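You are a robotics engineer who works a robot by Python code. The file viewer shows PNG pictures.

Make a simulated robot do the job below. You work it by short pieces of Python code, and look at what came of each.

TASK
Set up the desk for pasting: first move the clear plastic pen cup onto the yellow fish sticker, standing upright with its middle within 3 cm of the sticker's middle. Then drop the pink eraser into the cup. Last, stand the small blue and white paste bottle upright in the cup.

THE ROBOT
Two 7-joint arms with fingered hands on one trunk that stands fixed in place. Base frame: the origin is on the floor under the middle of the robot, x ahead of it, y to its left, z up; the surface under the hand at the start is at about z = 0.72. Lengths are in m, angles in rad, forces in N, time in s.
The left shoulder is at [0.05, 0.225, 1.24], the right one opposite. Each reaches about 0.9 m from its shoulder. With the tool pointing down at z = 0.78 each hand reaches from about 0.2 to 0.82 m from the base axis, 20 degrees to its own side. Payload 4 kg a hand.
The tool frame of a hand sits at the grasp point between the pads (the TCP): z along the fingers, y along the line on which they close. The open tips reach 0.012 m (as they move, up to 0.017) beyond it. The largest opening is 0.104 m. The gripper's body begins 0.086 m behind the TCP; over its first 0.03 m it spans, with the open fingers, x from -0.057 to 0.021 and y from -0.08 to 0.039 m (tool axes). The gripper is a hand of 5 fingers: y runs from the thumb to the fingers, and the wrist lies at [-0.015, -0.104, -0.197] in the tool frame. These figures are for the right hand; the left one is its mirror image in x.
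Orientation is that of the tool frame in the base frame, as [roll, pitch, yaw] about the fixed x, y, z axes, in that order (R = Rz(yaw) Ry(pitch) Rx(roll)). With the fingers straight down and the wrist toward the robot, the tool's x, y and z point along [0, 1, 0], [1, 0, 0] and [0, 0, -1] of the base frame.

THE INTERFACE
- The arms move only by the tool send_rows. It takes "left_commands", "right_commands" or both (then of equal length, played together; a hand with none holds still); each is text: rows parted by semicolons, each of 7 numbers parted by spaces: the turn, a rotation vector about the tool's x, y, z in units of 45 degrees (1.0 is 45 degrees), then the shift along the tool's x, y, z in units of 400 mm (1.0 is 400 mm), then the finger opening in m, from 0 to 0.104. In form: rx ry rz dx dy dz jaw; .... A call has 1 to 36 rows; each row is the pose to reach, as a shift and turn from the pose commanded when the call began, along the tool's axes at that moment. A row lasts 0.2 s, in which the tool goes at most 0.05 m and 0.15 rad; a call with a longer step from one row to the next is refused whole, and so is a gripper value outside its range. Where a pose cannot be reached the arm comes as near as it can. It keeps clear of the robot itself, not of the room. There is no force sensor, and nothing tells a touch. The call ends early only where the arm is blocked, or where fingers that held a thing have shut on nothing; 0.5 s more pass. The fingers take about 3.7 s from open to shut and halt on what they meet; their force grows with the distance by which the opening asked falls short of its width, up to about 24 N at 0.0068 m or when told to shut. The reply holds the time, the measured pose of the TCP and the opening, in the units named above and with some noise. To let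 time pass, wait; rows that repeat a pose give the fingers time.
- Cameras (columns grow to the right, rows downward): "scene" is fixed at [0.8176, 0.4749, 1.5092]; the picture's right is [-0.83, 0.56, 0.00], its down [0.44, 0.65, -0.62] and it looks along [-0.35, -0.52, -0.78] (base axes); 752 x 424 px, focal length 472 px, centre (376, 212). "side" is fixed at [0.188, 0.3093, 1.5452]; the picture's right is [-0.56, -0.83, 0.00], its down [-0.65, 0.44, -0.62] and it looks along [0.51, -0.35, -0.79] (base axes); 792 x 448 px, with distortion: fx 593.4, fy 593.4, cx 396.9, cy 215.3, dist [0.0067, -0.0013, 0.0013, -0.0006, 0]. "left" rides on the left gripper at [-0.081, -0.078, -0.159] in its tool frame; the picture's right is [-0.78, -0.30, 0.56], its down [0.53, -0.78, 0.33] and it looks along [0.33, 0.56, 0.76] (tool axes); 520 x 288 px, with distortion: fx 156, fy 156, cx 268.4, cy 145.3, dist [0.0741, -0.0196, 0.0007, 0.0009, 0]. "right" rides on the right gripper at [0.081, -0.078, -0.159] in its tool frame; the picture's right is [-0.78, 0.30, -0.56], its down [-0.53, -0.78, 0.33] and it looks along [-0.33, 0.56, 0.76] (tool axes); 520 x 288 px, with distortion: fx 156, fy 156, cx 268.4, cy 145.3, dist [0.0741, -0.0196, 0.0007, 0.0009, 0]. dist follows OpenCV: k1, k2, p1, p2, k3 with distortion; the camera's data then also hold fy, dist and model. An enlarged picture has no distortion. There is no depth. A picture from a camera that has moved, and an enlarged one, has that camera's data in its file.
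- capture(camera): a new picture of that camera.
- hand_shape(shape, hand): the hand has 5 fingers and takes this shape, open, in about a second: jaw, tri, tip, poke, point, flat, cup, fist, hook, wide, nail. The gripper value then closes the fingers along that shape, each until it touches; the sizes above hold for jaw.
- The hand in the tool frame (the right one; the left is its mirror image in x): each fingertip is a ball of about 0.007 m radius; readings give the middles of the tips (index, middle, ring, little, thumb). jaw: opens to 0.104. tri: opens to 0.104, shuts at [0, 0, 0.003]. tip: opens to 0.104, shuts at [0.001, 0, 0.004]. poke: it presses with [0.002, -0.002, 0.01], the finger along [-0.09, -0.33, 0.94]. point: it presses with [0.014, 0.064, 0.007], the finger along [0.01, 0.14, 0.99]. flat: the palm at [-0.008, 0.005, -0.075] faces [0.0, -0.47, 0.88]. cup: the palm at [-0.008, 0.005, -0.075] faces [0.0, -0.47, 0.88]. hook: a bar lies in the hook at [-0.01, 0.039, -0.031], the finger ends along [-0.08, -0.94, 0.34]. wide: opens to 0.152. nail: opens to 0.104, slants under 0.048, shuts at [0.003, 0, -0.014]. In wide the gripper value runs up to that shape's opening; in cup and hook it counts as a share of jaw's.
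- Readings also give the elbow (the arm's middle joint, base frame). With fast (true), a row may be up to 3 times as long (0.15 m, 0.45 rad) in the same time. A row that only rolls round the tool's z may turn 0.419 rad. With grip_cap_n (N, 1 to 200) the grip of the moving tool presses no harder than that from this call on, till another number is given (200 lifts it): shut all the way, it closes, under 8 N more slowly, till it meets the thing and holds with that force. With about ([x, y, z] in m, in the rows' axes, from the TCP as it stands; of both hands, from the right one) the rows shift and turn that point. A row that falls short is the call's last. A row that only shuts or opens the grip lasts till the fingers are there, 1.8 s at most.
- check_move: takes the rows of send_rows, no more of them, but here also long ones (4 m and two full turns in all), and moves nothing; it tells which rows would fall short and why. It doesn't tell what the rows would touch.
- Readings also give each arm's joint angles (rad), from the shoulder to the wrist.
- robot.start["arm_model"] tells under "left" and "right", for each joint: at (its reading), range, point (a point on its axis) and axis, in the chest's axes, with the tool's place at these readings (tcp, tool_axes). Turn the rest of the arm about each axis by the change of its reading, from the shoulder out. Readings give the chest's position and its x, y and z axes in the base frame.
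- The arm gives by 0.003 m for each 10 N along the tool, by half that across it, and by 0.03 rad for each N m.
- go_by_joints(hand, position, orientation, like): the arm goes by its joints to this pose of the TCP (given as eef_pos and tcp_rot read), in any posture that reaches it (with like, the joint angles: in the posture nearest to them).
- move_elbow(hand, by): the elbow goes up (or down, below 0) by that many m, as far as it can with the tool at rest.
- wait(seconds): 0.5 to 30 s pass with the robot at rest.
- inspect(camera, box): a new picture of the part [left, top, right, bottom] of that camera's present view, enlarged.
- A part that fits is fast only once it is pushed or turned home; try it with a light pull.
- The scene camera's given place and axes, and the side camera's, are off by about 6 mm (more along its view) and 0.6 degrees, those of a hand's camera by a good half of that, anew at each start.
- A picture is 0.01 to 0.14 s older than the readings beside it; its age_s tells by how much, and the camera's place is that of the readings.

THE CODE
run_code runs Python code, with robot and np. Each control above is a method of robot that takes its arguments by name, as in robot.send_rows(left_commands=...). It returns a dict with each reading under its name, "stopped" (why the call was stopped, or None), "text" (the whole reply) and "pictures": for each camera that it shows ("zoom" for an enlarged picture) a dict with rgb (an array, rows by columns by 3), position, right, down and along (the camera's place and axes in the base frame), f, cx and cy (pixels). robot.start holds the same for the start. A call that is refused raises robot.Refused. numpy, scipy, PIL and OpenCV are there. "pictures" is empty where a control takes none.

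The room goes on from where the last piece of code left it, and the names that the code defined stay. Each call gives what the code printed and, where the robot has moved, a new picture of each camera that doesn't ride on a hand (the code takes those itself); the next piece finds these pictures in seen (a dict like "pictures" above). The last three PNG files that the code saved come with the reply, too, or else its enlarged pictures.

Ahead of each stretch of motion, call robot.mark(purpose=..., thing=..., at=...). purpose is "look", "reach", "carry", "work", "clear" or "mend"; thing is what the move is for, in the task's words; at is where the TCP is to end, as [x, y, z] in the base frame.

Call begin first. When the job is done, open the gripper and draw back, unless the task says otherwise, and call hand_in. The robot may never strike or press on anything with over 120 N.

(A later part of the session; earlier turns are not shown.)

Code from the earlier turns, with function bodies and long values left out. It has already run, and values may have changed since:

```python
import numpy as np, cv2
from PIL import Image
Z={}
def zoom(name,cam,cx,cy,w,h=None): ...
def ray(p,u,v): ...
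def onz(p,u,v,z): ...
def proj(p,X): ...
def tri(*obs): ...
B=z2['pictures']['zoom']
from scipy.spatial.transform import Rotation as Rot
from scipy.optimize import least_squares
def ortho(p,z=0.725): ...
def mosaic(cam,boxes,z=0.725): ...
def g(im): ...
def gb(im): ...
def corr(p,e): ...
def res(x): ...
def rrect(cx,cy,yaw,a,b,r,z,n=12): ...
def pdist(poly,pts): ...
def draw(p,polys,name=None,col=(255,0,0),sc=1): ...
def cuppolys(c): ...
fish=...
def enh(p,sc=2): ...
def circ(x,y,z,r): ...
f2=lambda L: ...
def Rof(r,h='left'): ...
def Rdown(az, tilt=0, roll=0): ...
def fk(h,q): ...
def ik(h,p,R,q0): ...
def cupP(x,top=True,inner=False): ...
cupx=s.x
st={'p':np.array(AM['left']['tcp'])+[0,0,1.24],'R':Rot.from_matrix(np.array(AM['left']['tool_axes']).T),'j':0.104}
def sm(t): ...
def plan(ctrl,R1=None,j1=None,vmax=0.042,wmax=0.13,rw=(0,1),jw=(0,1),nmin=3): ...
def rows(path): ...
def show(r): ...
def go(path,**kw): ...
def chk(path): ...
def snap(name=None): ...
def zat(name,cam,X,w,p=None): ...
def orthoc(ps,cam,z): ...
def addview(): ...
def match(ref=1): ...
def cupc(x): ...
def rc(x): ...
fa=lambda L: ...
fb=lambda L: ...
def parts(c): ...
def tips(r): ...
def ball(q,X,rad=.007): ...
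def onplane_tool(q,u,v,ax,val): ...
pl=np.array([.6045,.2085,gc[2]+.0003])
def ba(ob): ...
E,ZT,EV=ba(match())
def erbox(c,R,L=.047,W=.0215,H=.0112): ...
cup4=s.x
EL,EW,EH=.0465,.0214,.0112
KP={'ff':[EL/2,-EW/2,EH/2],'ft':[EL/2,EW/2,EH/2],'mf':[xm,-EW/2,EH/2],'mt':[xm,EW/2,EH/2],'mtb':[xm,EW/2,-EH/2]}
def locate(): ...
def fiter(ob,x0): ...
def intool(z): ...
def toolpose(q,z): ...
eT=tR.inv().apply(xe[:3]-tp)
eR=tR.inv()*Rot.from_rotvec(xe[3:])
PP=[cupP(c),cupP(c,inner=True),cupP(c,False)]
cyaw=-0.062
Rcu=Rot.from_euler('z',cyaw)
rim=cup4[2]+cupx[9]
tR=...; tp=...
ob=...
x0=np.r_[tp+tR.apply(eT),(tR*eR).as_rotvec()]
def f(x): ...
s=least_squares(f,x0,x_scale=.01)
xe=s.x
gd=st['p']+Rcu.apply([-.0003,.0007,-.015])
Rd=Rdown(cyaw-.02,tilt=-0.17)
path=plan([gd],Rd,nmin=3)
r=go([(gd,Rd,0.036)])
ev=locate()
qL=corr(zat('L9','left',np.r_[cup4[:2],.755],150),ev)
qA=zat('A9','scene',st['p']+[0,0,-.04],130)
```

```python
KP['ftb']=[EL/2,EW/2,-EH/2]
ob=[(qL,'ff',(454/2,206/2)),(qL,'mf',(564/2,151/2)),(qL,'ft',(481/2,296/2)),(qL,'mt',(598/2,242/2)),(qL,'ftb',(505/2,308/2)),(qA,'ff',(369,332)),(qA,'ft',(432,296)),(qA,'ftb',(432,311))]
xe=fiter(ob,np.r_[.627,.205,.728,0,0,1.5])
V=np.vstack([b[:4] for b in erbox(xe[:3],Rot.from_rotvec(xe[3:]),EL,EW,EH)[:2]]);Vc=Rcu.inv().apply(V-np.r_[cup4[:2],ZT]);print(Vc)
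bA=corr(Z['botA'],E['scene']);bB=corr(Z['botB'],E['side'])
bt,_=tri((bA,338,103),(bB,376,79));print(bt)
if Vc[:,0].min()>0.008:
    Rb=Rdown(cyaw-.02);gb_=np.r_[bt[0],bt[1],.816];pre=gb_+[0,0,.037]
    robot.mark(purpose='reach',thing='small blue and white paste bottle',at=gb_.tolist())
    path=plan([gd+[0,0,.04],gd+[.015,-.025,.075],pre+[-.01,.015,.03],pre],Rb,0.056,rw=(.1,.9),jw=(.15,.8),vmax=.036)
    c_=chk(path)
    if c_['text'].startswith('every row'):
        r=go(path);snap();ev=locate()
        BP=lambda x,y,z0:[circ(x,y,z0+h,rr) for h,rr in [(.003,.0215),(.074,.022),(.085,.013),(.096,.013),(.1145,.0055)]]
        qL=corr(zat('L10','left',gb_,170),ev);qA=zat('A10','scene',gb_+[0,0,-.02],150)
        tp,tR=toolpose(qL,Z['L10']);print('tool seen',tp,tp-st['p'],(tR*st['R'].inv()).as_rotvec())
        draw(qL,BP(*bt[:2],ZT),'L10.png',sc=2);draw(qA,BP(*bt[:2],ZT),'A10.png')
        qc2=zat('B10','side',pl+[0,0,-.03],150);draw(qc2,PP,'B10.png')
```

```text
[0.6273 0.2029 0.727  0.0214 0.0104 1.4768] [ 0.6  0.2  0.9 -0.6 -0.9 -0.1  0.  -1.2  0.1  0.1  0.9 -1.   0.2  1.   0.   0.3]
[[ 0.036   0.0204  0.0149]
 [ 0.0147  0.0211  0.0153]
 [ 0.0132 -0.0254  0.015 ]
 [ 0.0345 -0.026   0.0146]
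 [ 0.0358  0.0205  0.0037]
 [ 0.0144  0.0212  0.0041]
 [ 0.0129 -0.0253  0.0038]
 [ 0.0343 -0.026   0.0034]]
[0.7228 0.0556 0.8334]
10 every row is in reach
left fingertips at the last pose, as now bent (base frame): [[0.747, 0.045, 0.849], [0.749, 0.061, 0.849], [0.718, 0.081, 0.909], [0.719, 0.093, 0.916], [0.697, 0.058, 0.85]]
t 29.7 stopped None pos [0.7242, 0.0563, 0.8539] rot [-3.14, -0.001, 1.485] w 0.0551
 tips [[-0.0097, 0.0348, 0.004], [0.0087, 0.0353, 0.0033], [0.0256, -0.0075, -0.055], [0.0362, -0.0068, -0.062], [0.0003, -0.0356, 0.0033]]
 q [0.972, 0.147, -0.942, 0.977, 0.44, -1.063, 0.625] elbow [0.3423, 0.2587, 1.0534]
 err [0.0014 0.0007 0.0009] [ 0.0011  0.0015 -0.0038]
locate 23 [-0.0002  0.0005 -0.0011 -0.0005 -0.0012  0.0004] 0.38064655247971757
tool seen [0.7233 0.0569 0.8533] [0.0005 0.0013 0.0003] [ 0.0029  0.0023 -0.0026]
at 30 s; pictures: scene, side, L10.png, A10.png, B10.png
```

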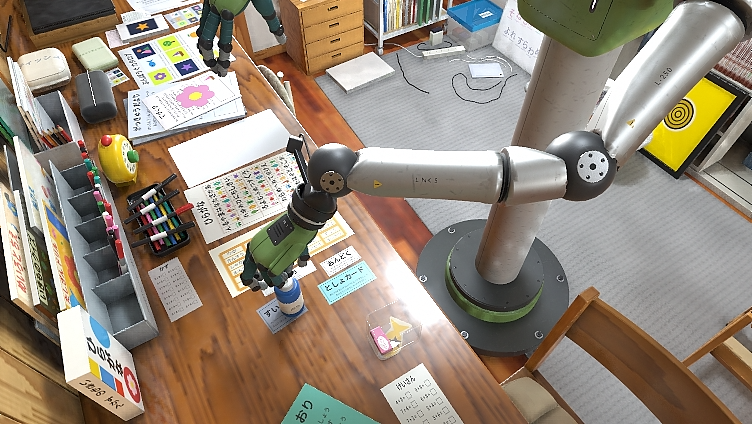

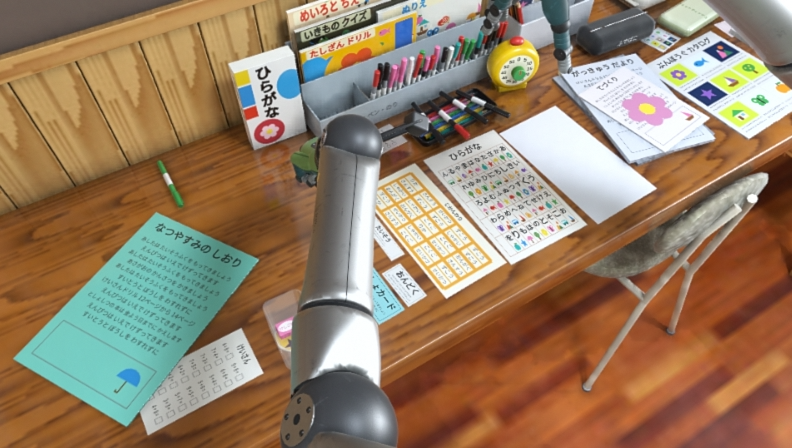

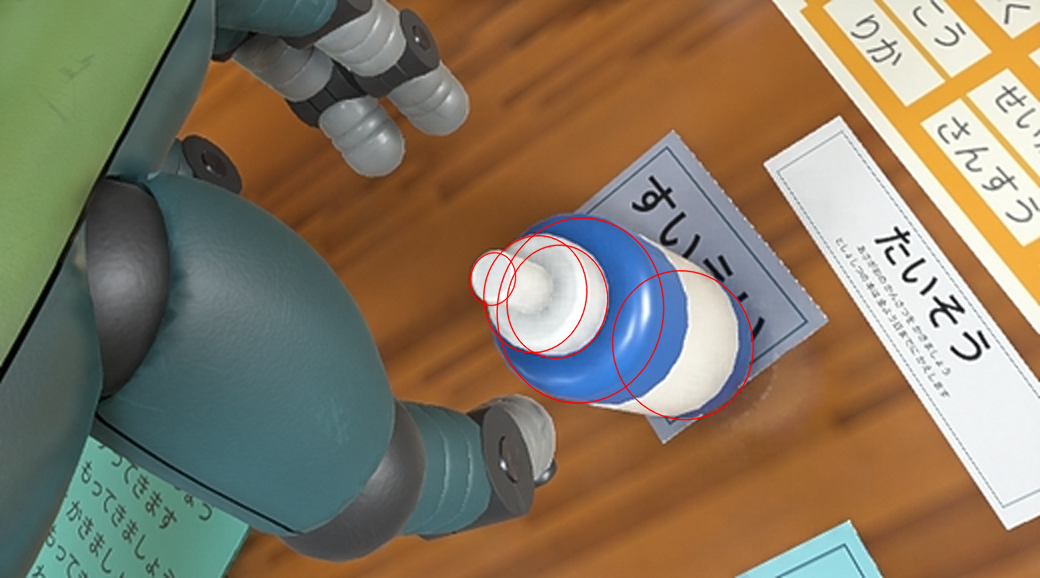

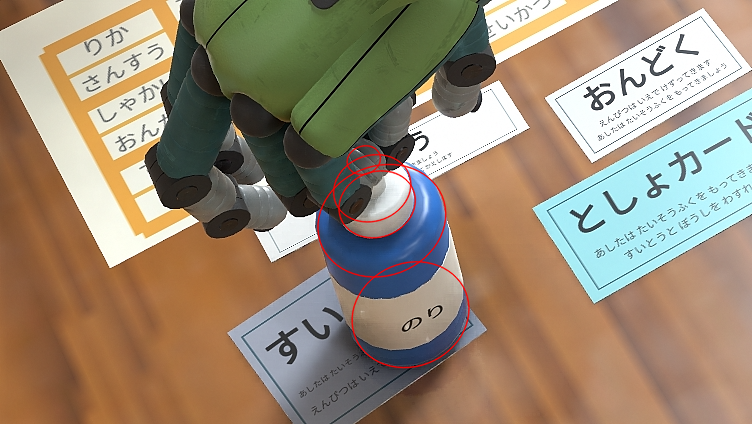

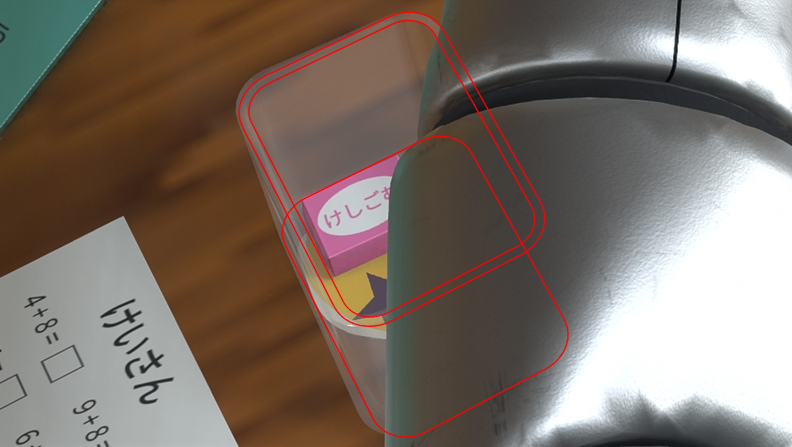

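```python
gb_=np.r_[bt[0]-.0005,bt[1]-.0010,.8155]
robot.mark(purpose='reach',thing='small blue and white paste bottle',at=gb_.tolist())
path=plan([gb_],Rb,0.042,nmin=5,jw=(0.2,1));path.append((gb_,Rb,0.0))
r=go(path,grip_cap_n=10)
snap();ev=locate()
qL=corr(zat('L11','left',gb_+[0,0,-.02],150),ev);qA=zat('A11','scene',gb_+[0,0,-.02],130)
tp,tR=toolpose(qL,Z['L11']);print('tool seen',tp,tp-st['p'],(tR*st['R'].inv()).as_rotvec())
draw(qL,BP(*bt[:2],ZT),'L11.png',sc=2);draw(qA,BP(*bt[:2],ZT),'A11.png')
qc3=zat('A12','scene',pl+[0,0,-.03],130);draw(qc3,PP,'A12.png');None
```

```text
t 32.9 stopped None pos [0.7213, 0.0546, 0.8163] rot [-3.14, -0.001, 1.485] w 0.0192
 tips [[-0.0087, 0.0153, 0.0038], [0.0089, 0.0172, 0.0041], [0.025, -0.0066, -0.0599], [0.0359, -0.0071, -0.0656], [0.0001, -0.0179, 0.0029]]
 q [0.937, 0.119, -0.951, 0.897, 0.41, -0.976, 0.627] elbow [0.337, 0.2518, 1.0428]
 err [-0.001  -0.      0.0008] [ 0.0011  0.0015 -0.0038]
locate 21 [-0.0013  0.0003 -0.0014  0.0011 -0.0017  0.0001] 0.43379624602664535
tool seen [0.7213 0.0551 0.8161] [-0.0011  0.0005  0.0006] [ 0.003  -0.0004 -0.0023]
at 33 s; pictures: scene, side, L11.png, A11.png, A12.png
```

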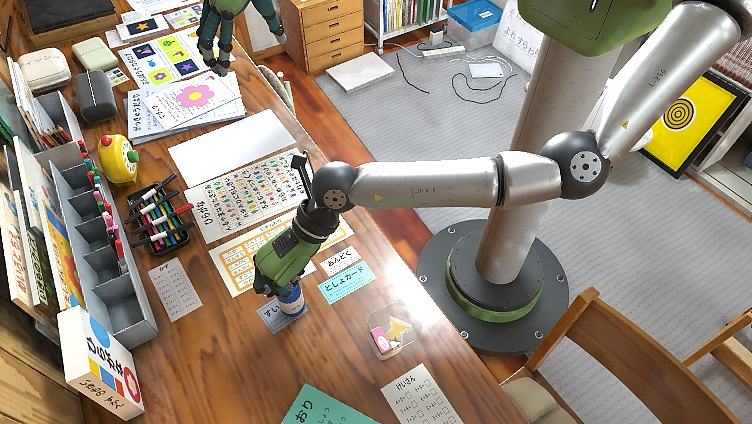

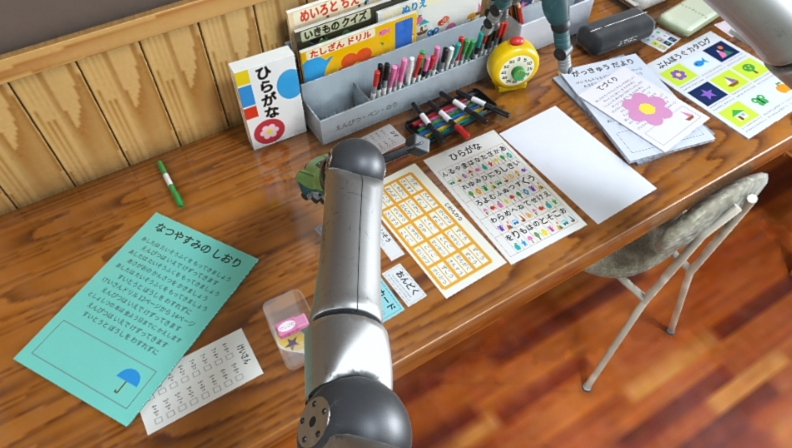

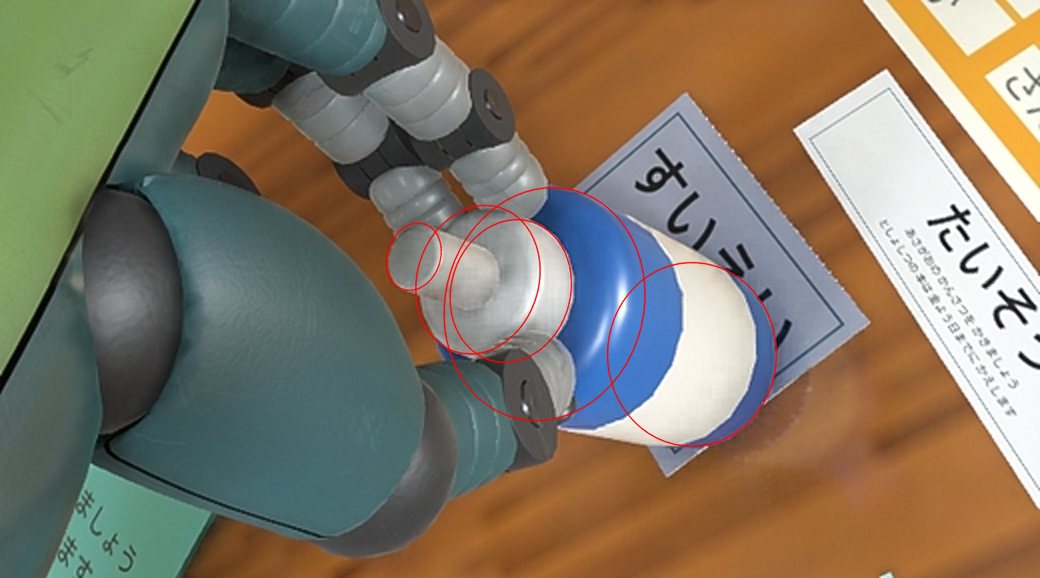

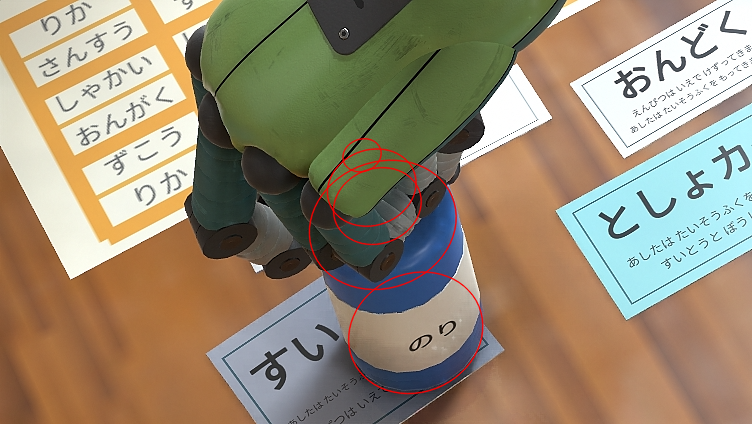

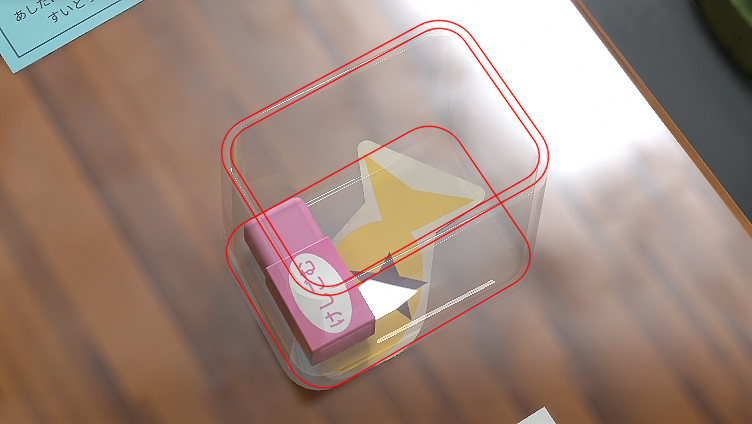

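```python
qc2=zat('B12','side',pl+[0,0,-.03],150)
boff=bt[:2]-gb_[:2]
btgt=cup4[:2]+Rcu.apply([-.0128,0,0])[:2]
pb=np.r_[btgt-boff,gb_[2]+.003];pre=np.r_[pb[:2],.901]
robot.mark(purpose='carry',thing='small blue and white paste bottle',at=pb.tolist())
path=plan([gb_+[0,0,.05],gb_+[-.012,.015,.125],pre+[.015,-.018,.04],pre],Rb,vmax=.03)
for p_,_,_ in path: print(p_,round(np.linalg.norm(p_[:2]-pre[:2]),3))
c_=chk(path)
if c_['text'].startswith('every row'):
    r=go(path);snap();ev=locate()
    qL=corr(zat('L13','left',pre+[0,0,-.07],150),ev);qA=zat('A13','scene',pre+[0,0,-.09],150)
    tp,tR=toolpose(qL,Z['L13']);print('tool seen',tp,tp-st['p'],(tR*st['R'].inv()).as_rotvec())
    bp=BP(*btgt,ZT+pre[2]-gb_[2])
    draw(qL,bp+PP,'L13.png',sc=2);draw(qA,bp+PP,'A13.png',sc=1.5)
    Image.fromarray(np.hstack([draw(enh(qc3),PP,sc=2)[:848,400:1150],draw(enh(qc2),PP,sc=2)[:848,420:1170]])).save('a.png')
```

```text
[0.7223 0.0546 0.8192] 0.202
[0.7222 0.0548 0.8295] 0.201
[0.7214 0.0558 0.8454] 0.2
[0.719  0.0586 0.8655] 0.197
[0.7132 0.0654 0.8879] 0.188
[0.702  0.0783 0.9082] 0.171
[0.6861 0.0966 0.9224] 0.146
[0.6679 0.1172 0.9305] 0.119
[0.6494 0.1382 0.934 ] 0.091
[0.6318 0.1582 0.9334] 0.064
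[0.6162 0.176  0.9289] 0.041
[0.6037 0.1903 0.9212] 0.022
[0.5953 0.2    0.9119] 0.009
[0.591  0.2051 0.9041] 0.002
[0.5897 0.2066 0.901 ] 0.0
15 every row is in reach
left fingertips at the last pose, as now bent (base frame): [[0.605, 0.196, 0.897], [0.608, 0.214, 0.897], [0.585, 0.232, 0.961], [0.586, 0.243, 0.967], [0.572, 0.208, 0.898]]
t 36.2 stopped None pos [0.5884, 0.2062, 0.9029] rot [-3.14, -0.001, 1.485] w 0.0197
 tips [[-0.0087, 0.0153, 0.0038], [0.0089, 0.0172, 0.0041], [0.0247, -0.0034, -0.0657], [0.0377, -0.0048, -0.0703], [0.0004, -0.0168, 0.0024]]
 q [0.705, 0.707, -0.803, 1.784, 0.576, -1.279, 0.689] elbow [0.2394, 0.4435, 1.0394]
 err [-0.0013 -0.0004  0.0019] [ 0.0011  0.0015 -0.0038]
locate 24 [ 0.0001  0.0009 -0.0001  0.0008 -0.0004 -0.001 ] 0.2621346636153987
tool seen [0.5892 0.2066 0.9022] [-0.0005 -0.      0.0012] [ 0.001   0.0003 -0.0028]
at 36 s; pictures: scene, side, L13.png, A13.png, a.png
```

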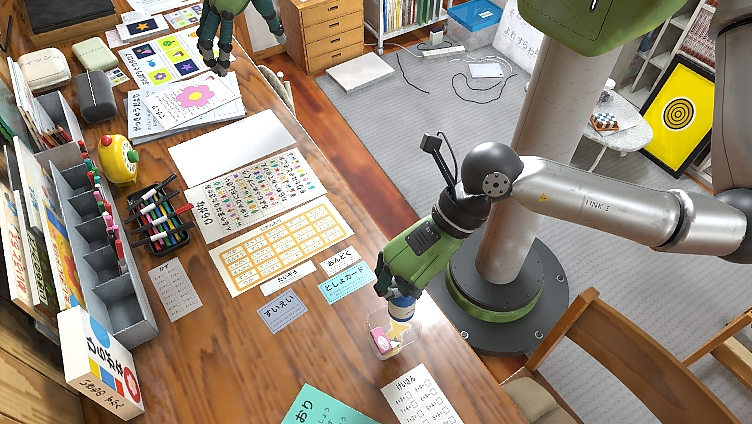

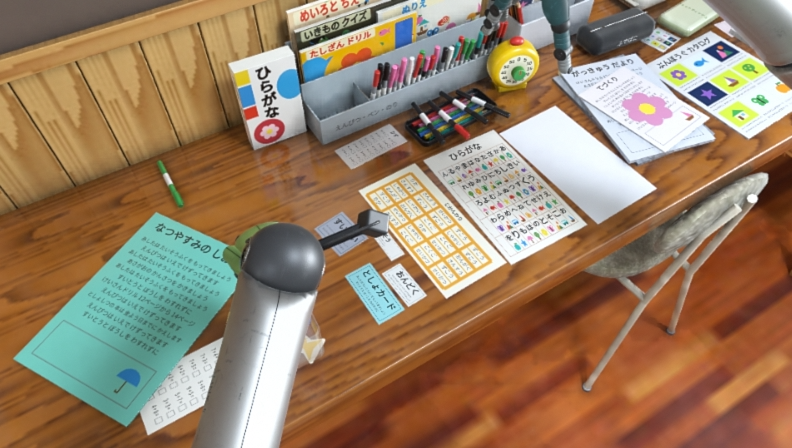

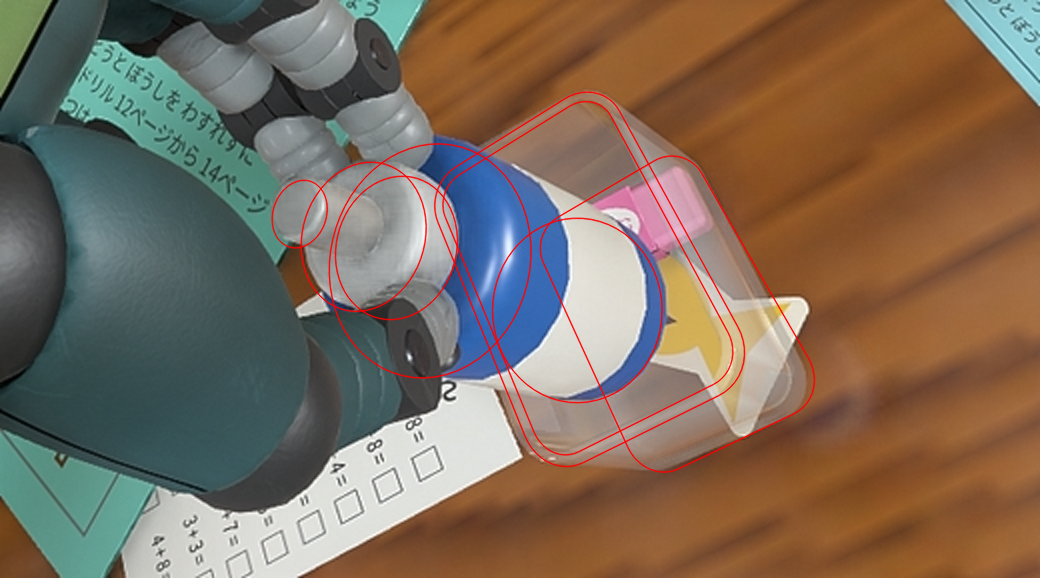

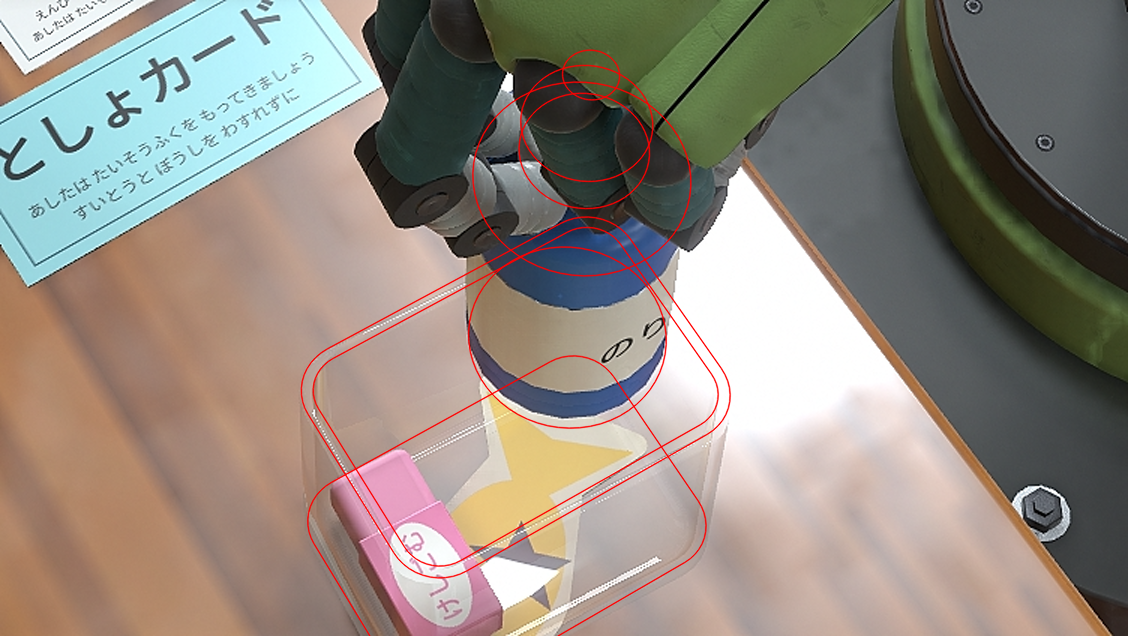

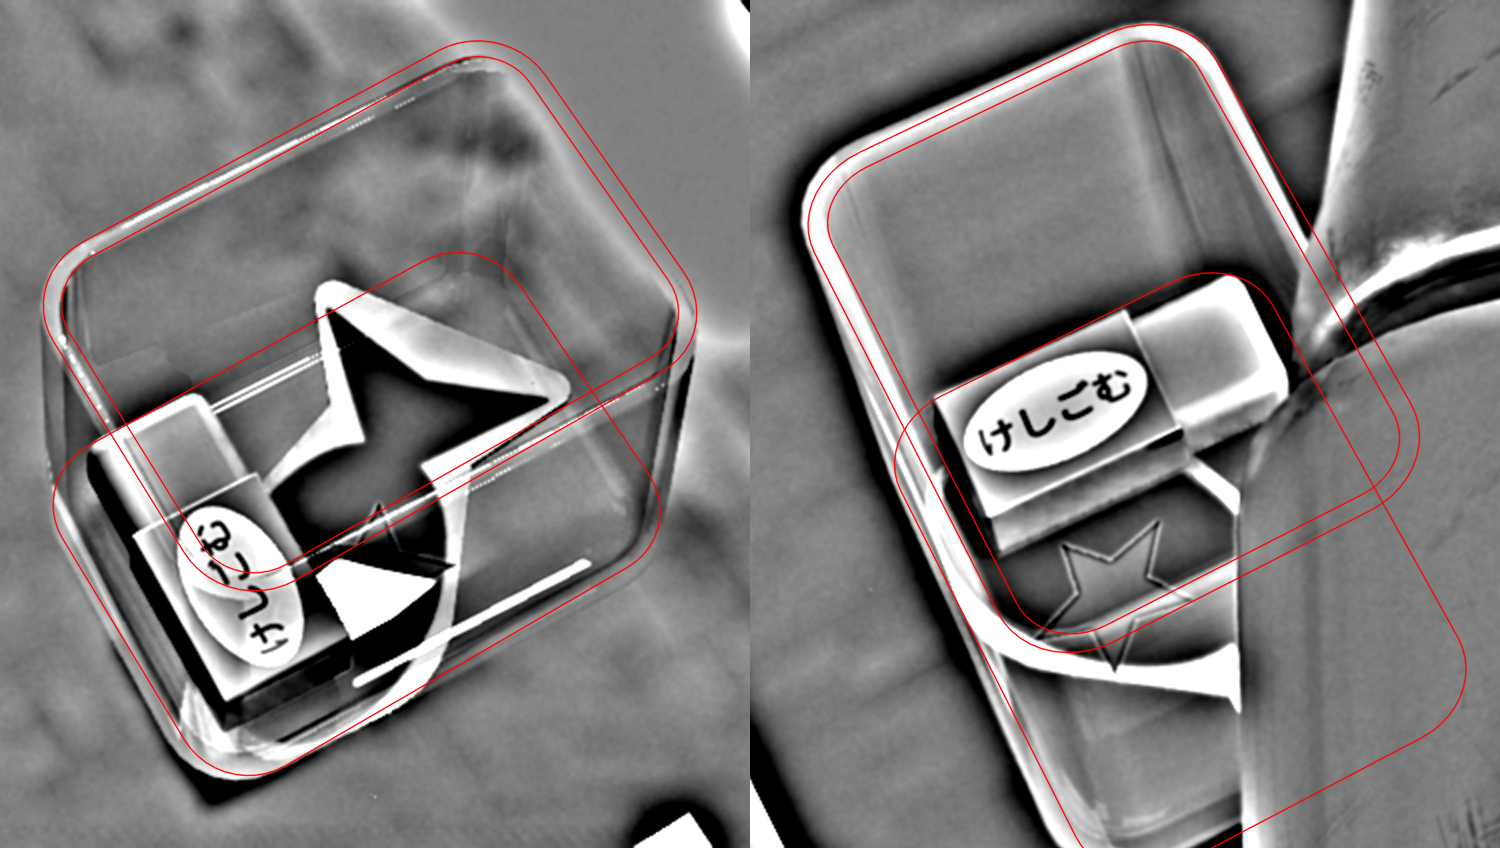

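```python
pb=np.r_[pre[0]+.0002,pre[1]+.0022,.8172]
robot.mark(purpose='carry',thing='small blue and white paste bottle',at=pb.tolist())
r=go(plan([np.r_[pb[:2],.895],np.r_[pb[:2],.87],pb],Rb,vmax=.016))
snap();ev=locate()
qL=corr(zat('L14','left',pb+[0,0,-.05],150),ev);qA=zat('A14','scene',pb+[0,0,-.05],130)
tp,tR=toolpose(qL,Z['L14']);print('tool seen',tp,tp-st['p'],(tR*st['R'].inv()).as_rotvec())
bp=BP(*(pb[:2]+boff),ZT+.003)
draw(qL,bp,'L14.png',sc=2);draw(qA,bp[:1],'A14.png',sc=1.5);None
```

```text
t 38.1 stopped None pos [0.5915, 0.209, 0.8191] rot [-3.141, -0.001, 1.486] w 0.0205
 tips [[-0.01, 0.0158, 0.0038], [0.0081, 0.017, 0.0032], [0.0247, -0.0034, -0.0657], [0.0377, -0.0048, -0.0703], [-0.0002, -0.0179, 0.0035]]
 q [0.614, 0.668, -0.853, 1.642, 0.48, -1.093, 0.693] elbow [0.223, 0.4286, 1.0149]
 err [0.0016 0.0002 0.0019] [ 0.001   0.0005 -0.0028]
locate 20 [ 0.0005 -0.0001  0.001  -0.0009 -0.0003 -0.0011] 0.2686255142352323
tool seen [0.5921 0.2087 0.8191] [ 0.0022 -0.0001  0.0019] [ 0.     -0.0001 -0.0017]
at 38 s; pictures: scene, side, L14.png, A14.png
```

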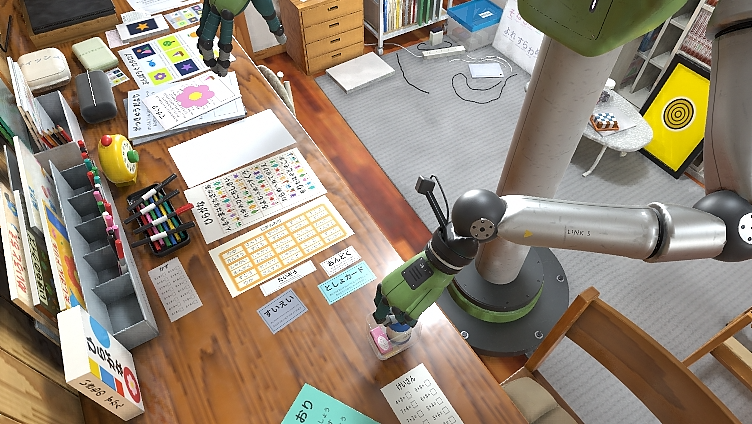

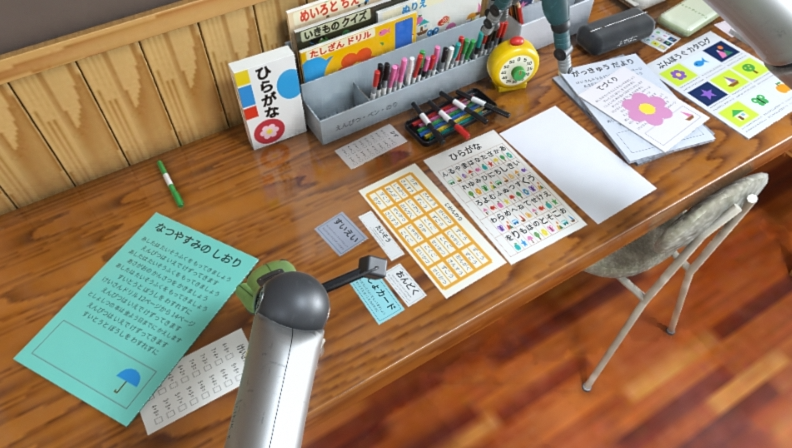

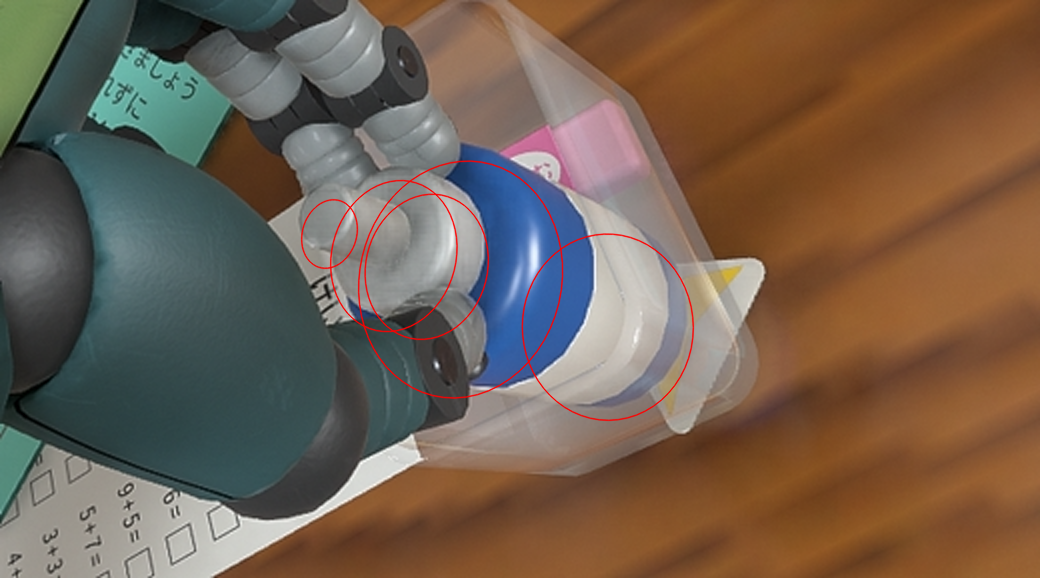

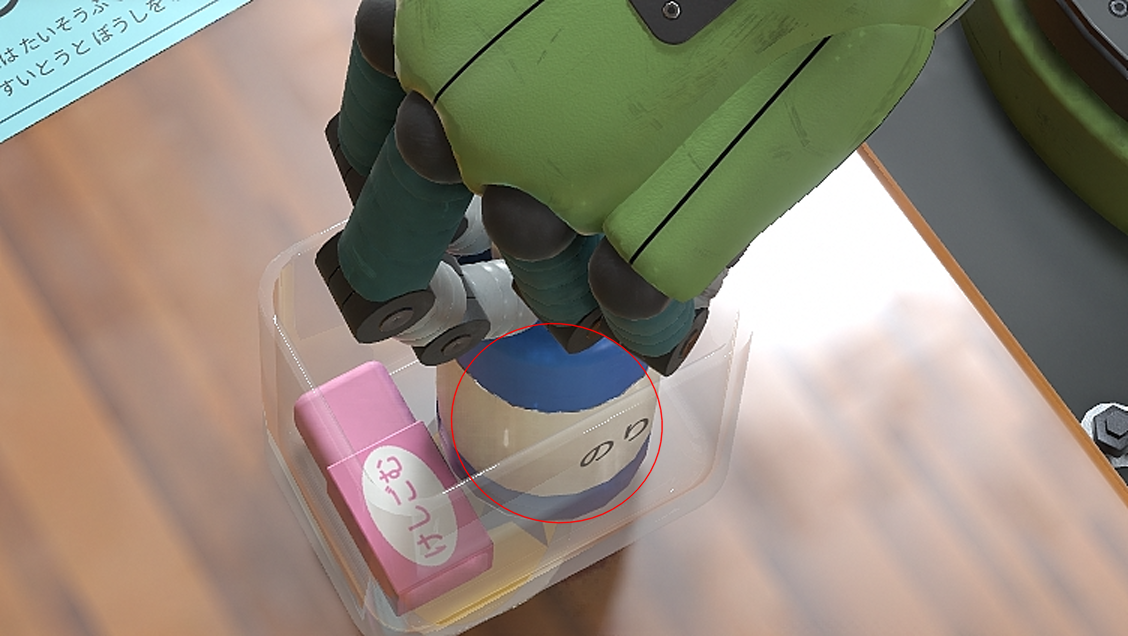

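```python
end=np.array([.55,.31,.99])
robot.mark(purpose='clear',thing='small blue and white paste bottle',at=end.tolist())
st['j']=0.042
path=[(pb,Rb,0.042)]+plan([pb+[0,0,.06],pb+[0,0,.13],end],Rb,0.085,jw=(0,.9),vmax=.036)
c_=chk(path)
if c_['text'].startswith('every row'):
    r=go(path)
    qA=zat('A15','scene',np.r_[cup4[:2],.775],150);qB=zat('B15','side',np.r_[cup4[:2],.775],180)
    O1=[orthoc([robot.capture(camera=k)['pictures'][k]],k,ZT)[0] for k in('scene','side')];O0=[orthoc([robot.start['pictures'][k]],k,ZT)[0] for k in('scene','side')]
    Image.fromarray(cv2.resize(np.vstack([np.hstack(O0),np.hstack(O1)]),None,fx=.4,fy=.4,interpolation=cv2.INTER_AREA)).save('o.png')
```

```text
11 every row is in reach
left fingertips at the last pose, as now bent (base frame): [[0.564, 0.3, 0.986], [0.568, 0.318, 0.987], [0.548, 0.335, 1.056], [0.548, 0.347, 1.06], [0.532, 0.311, 0.987]]
t 41.7 stopped None pos [0.551, 0.3091, 0.9902] rot [-3.141, -0.001, 1.486] w 0.0845
 tips [[-0.0094, 0.0485, 0.0042], [0.0079, 0.049, 0.0039], [0.0249, -0.0068, -0.0557], [0.0376, -0.0081, -0.0615], [0.0004, -0.0497, 0.0031]]
 q [0.707, 1.025, -0.639, 1.951, 0.878, -1.304, 0.592] elbow [0.1871, 0.5195, 1.1049]
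 err [ 0.001  -0.0009  0.0002] [ 0.001   0.0005 -0.0028]
at 42 s; pictures: scene, side, A15.png, B15.png, o.png
```

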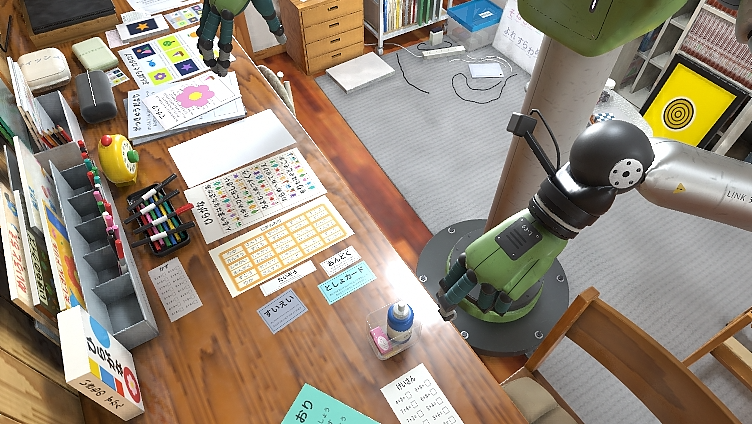

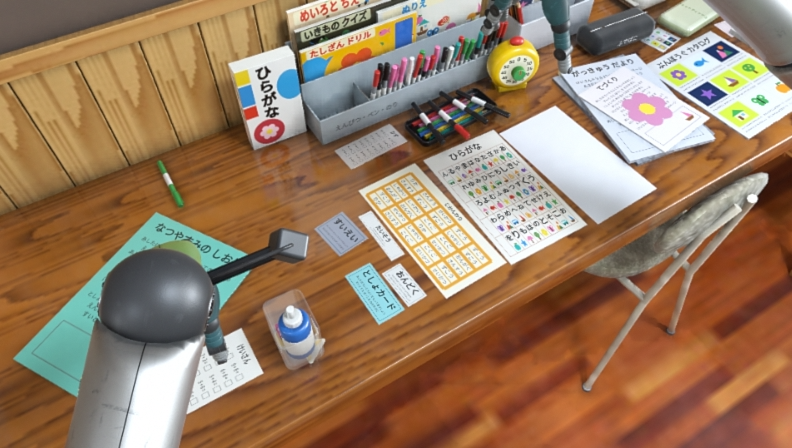

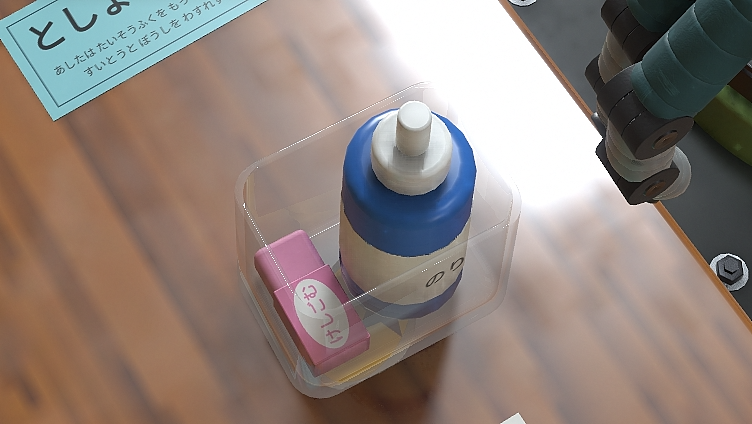

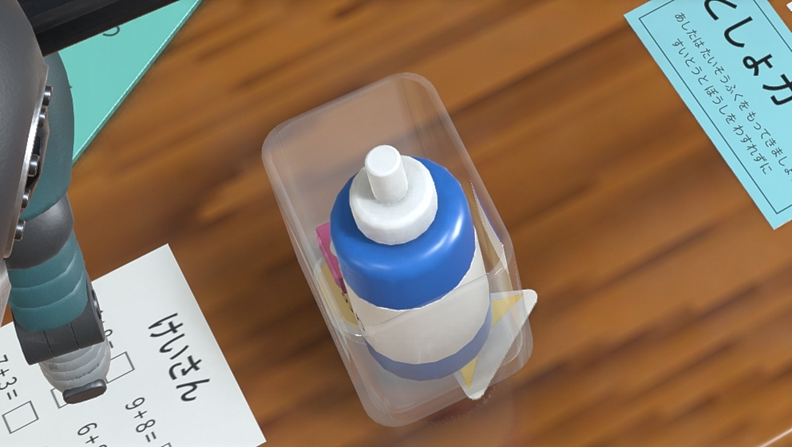

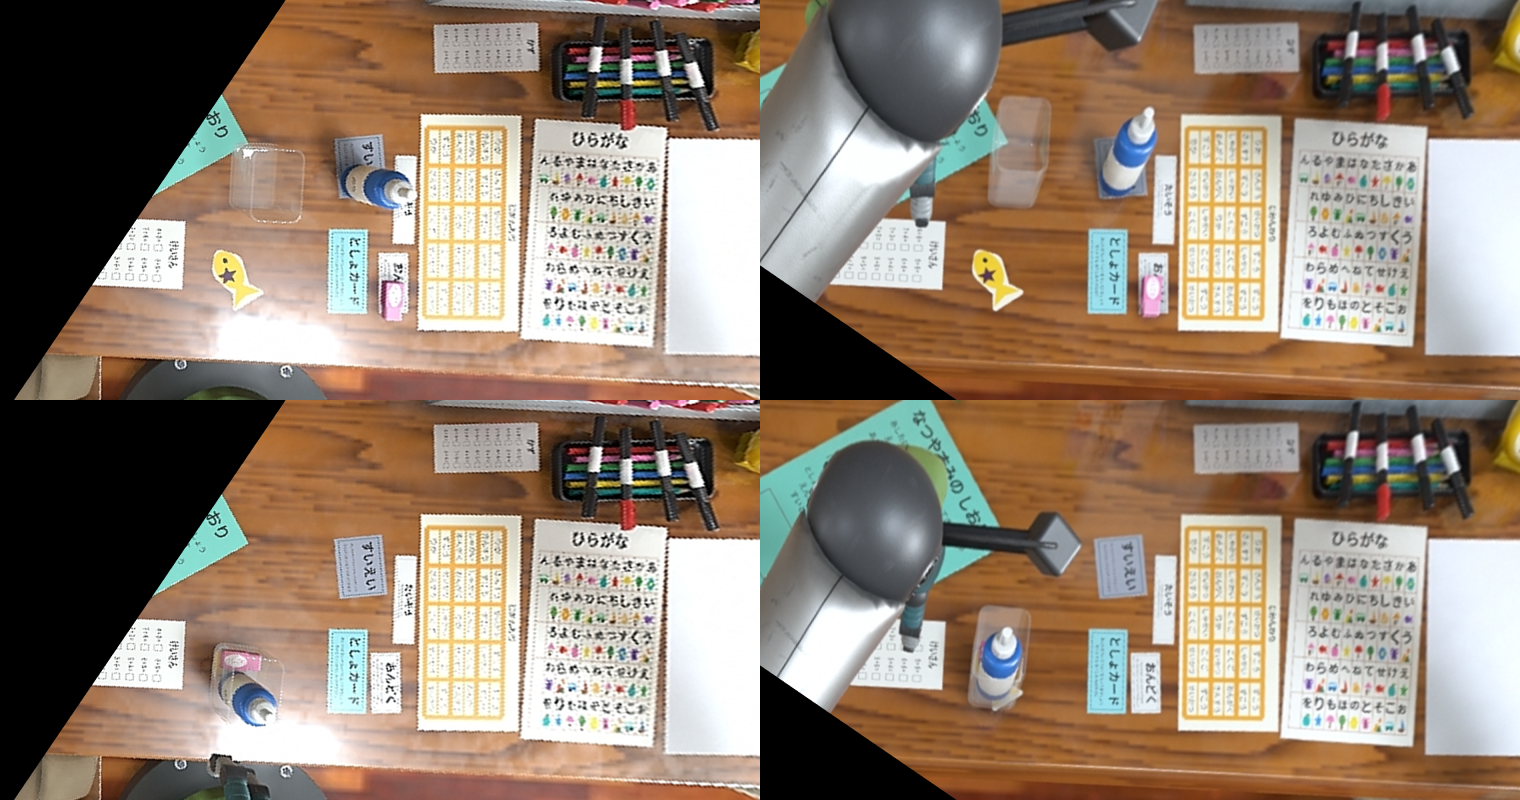

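```python
top,e=tri((qA,414.5,115),(qB,383,160));print(top,e,'height',top[2]-ZT)
tB=np.array([(262,153),(272,129),(335,99),(400,72),(430,84),(470,158)],float);tA=np.array([(234,190),(248,166),(330,123),(415,82),(521,200)],float)
bB_=np.array([(533,350),(522,371),(460,402),(395,427),(368,414)],float);bA_=np.array([(320,398),(297,388),(240,290),(495,310)],float)
def f(x):
    c=np.r_[x[:3],0,0,x[3],cupx[6:]]
    return np.r_[pdist(proj(qA,cupP(c)),tA),pdist(proj(qB,cupP(c)),tB),pdist(proj(qA,cupP(c,False)),bA_),pdist(proj(qB,cupP(c,False)),bB_)]
s=least_squares(f,cup4,x_scale=.01);print(s.x,np.round(s.fun,1))
F=np.array([onz(corr(B,E['side']),*k,ZT) for k in fish]);fc=np.array(cv2.minAreaRect((F[:,:2]*1000).astype(np.float32))[0])/1000
print('sticker',fc,'offset',np.linalg.norm(fc-s.x[:2]),'tail then/now',F[5],onz(qB,536,291,ZT))
bp=BP(*top[:2],top[2]-.1155)
Image.fromarray(np.hstack([draw(qA,bp)[:,200:560],draw(qB,bp)[23:,220:580]])).save('fit.png')
```

```text
[0.5919 0.2086 0.8366] [0.0001, 0.0001] height 0.11896807440757617
[ 0.6042  0.208   0.7215 -0.0992] [ 0.9  0.2  1.7  0.8  0.  -0.   1.1  0.6  0.5 -1.8 -0.8 -0.7  0.2  1.6  0.4  0.3  2.1  1.8 -0.3  1.3]
sticker [0.6054 0.2073] offset 0.0013287843798859085 tail then/now [0.5863 0.1704 0.7176] [0.5854 0.1716 0.7176]
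at 42 s; pictures: fit.png
```

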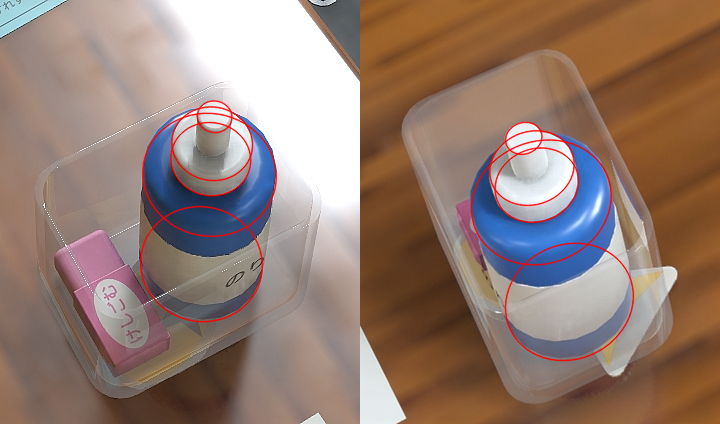

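Request:
hand_in()

```text
Handed in.
```

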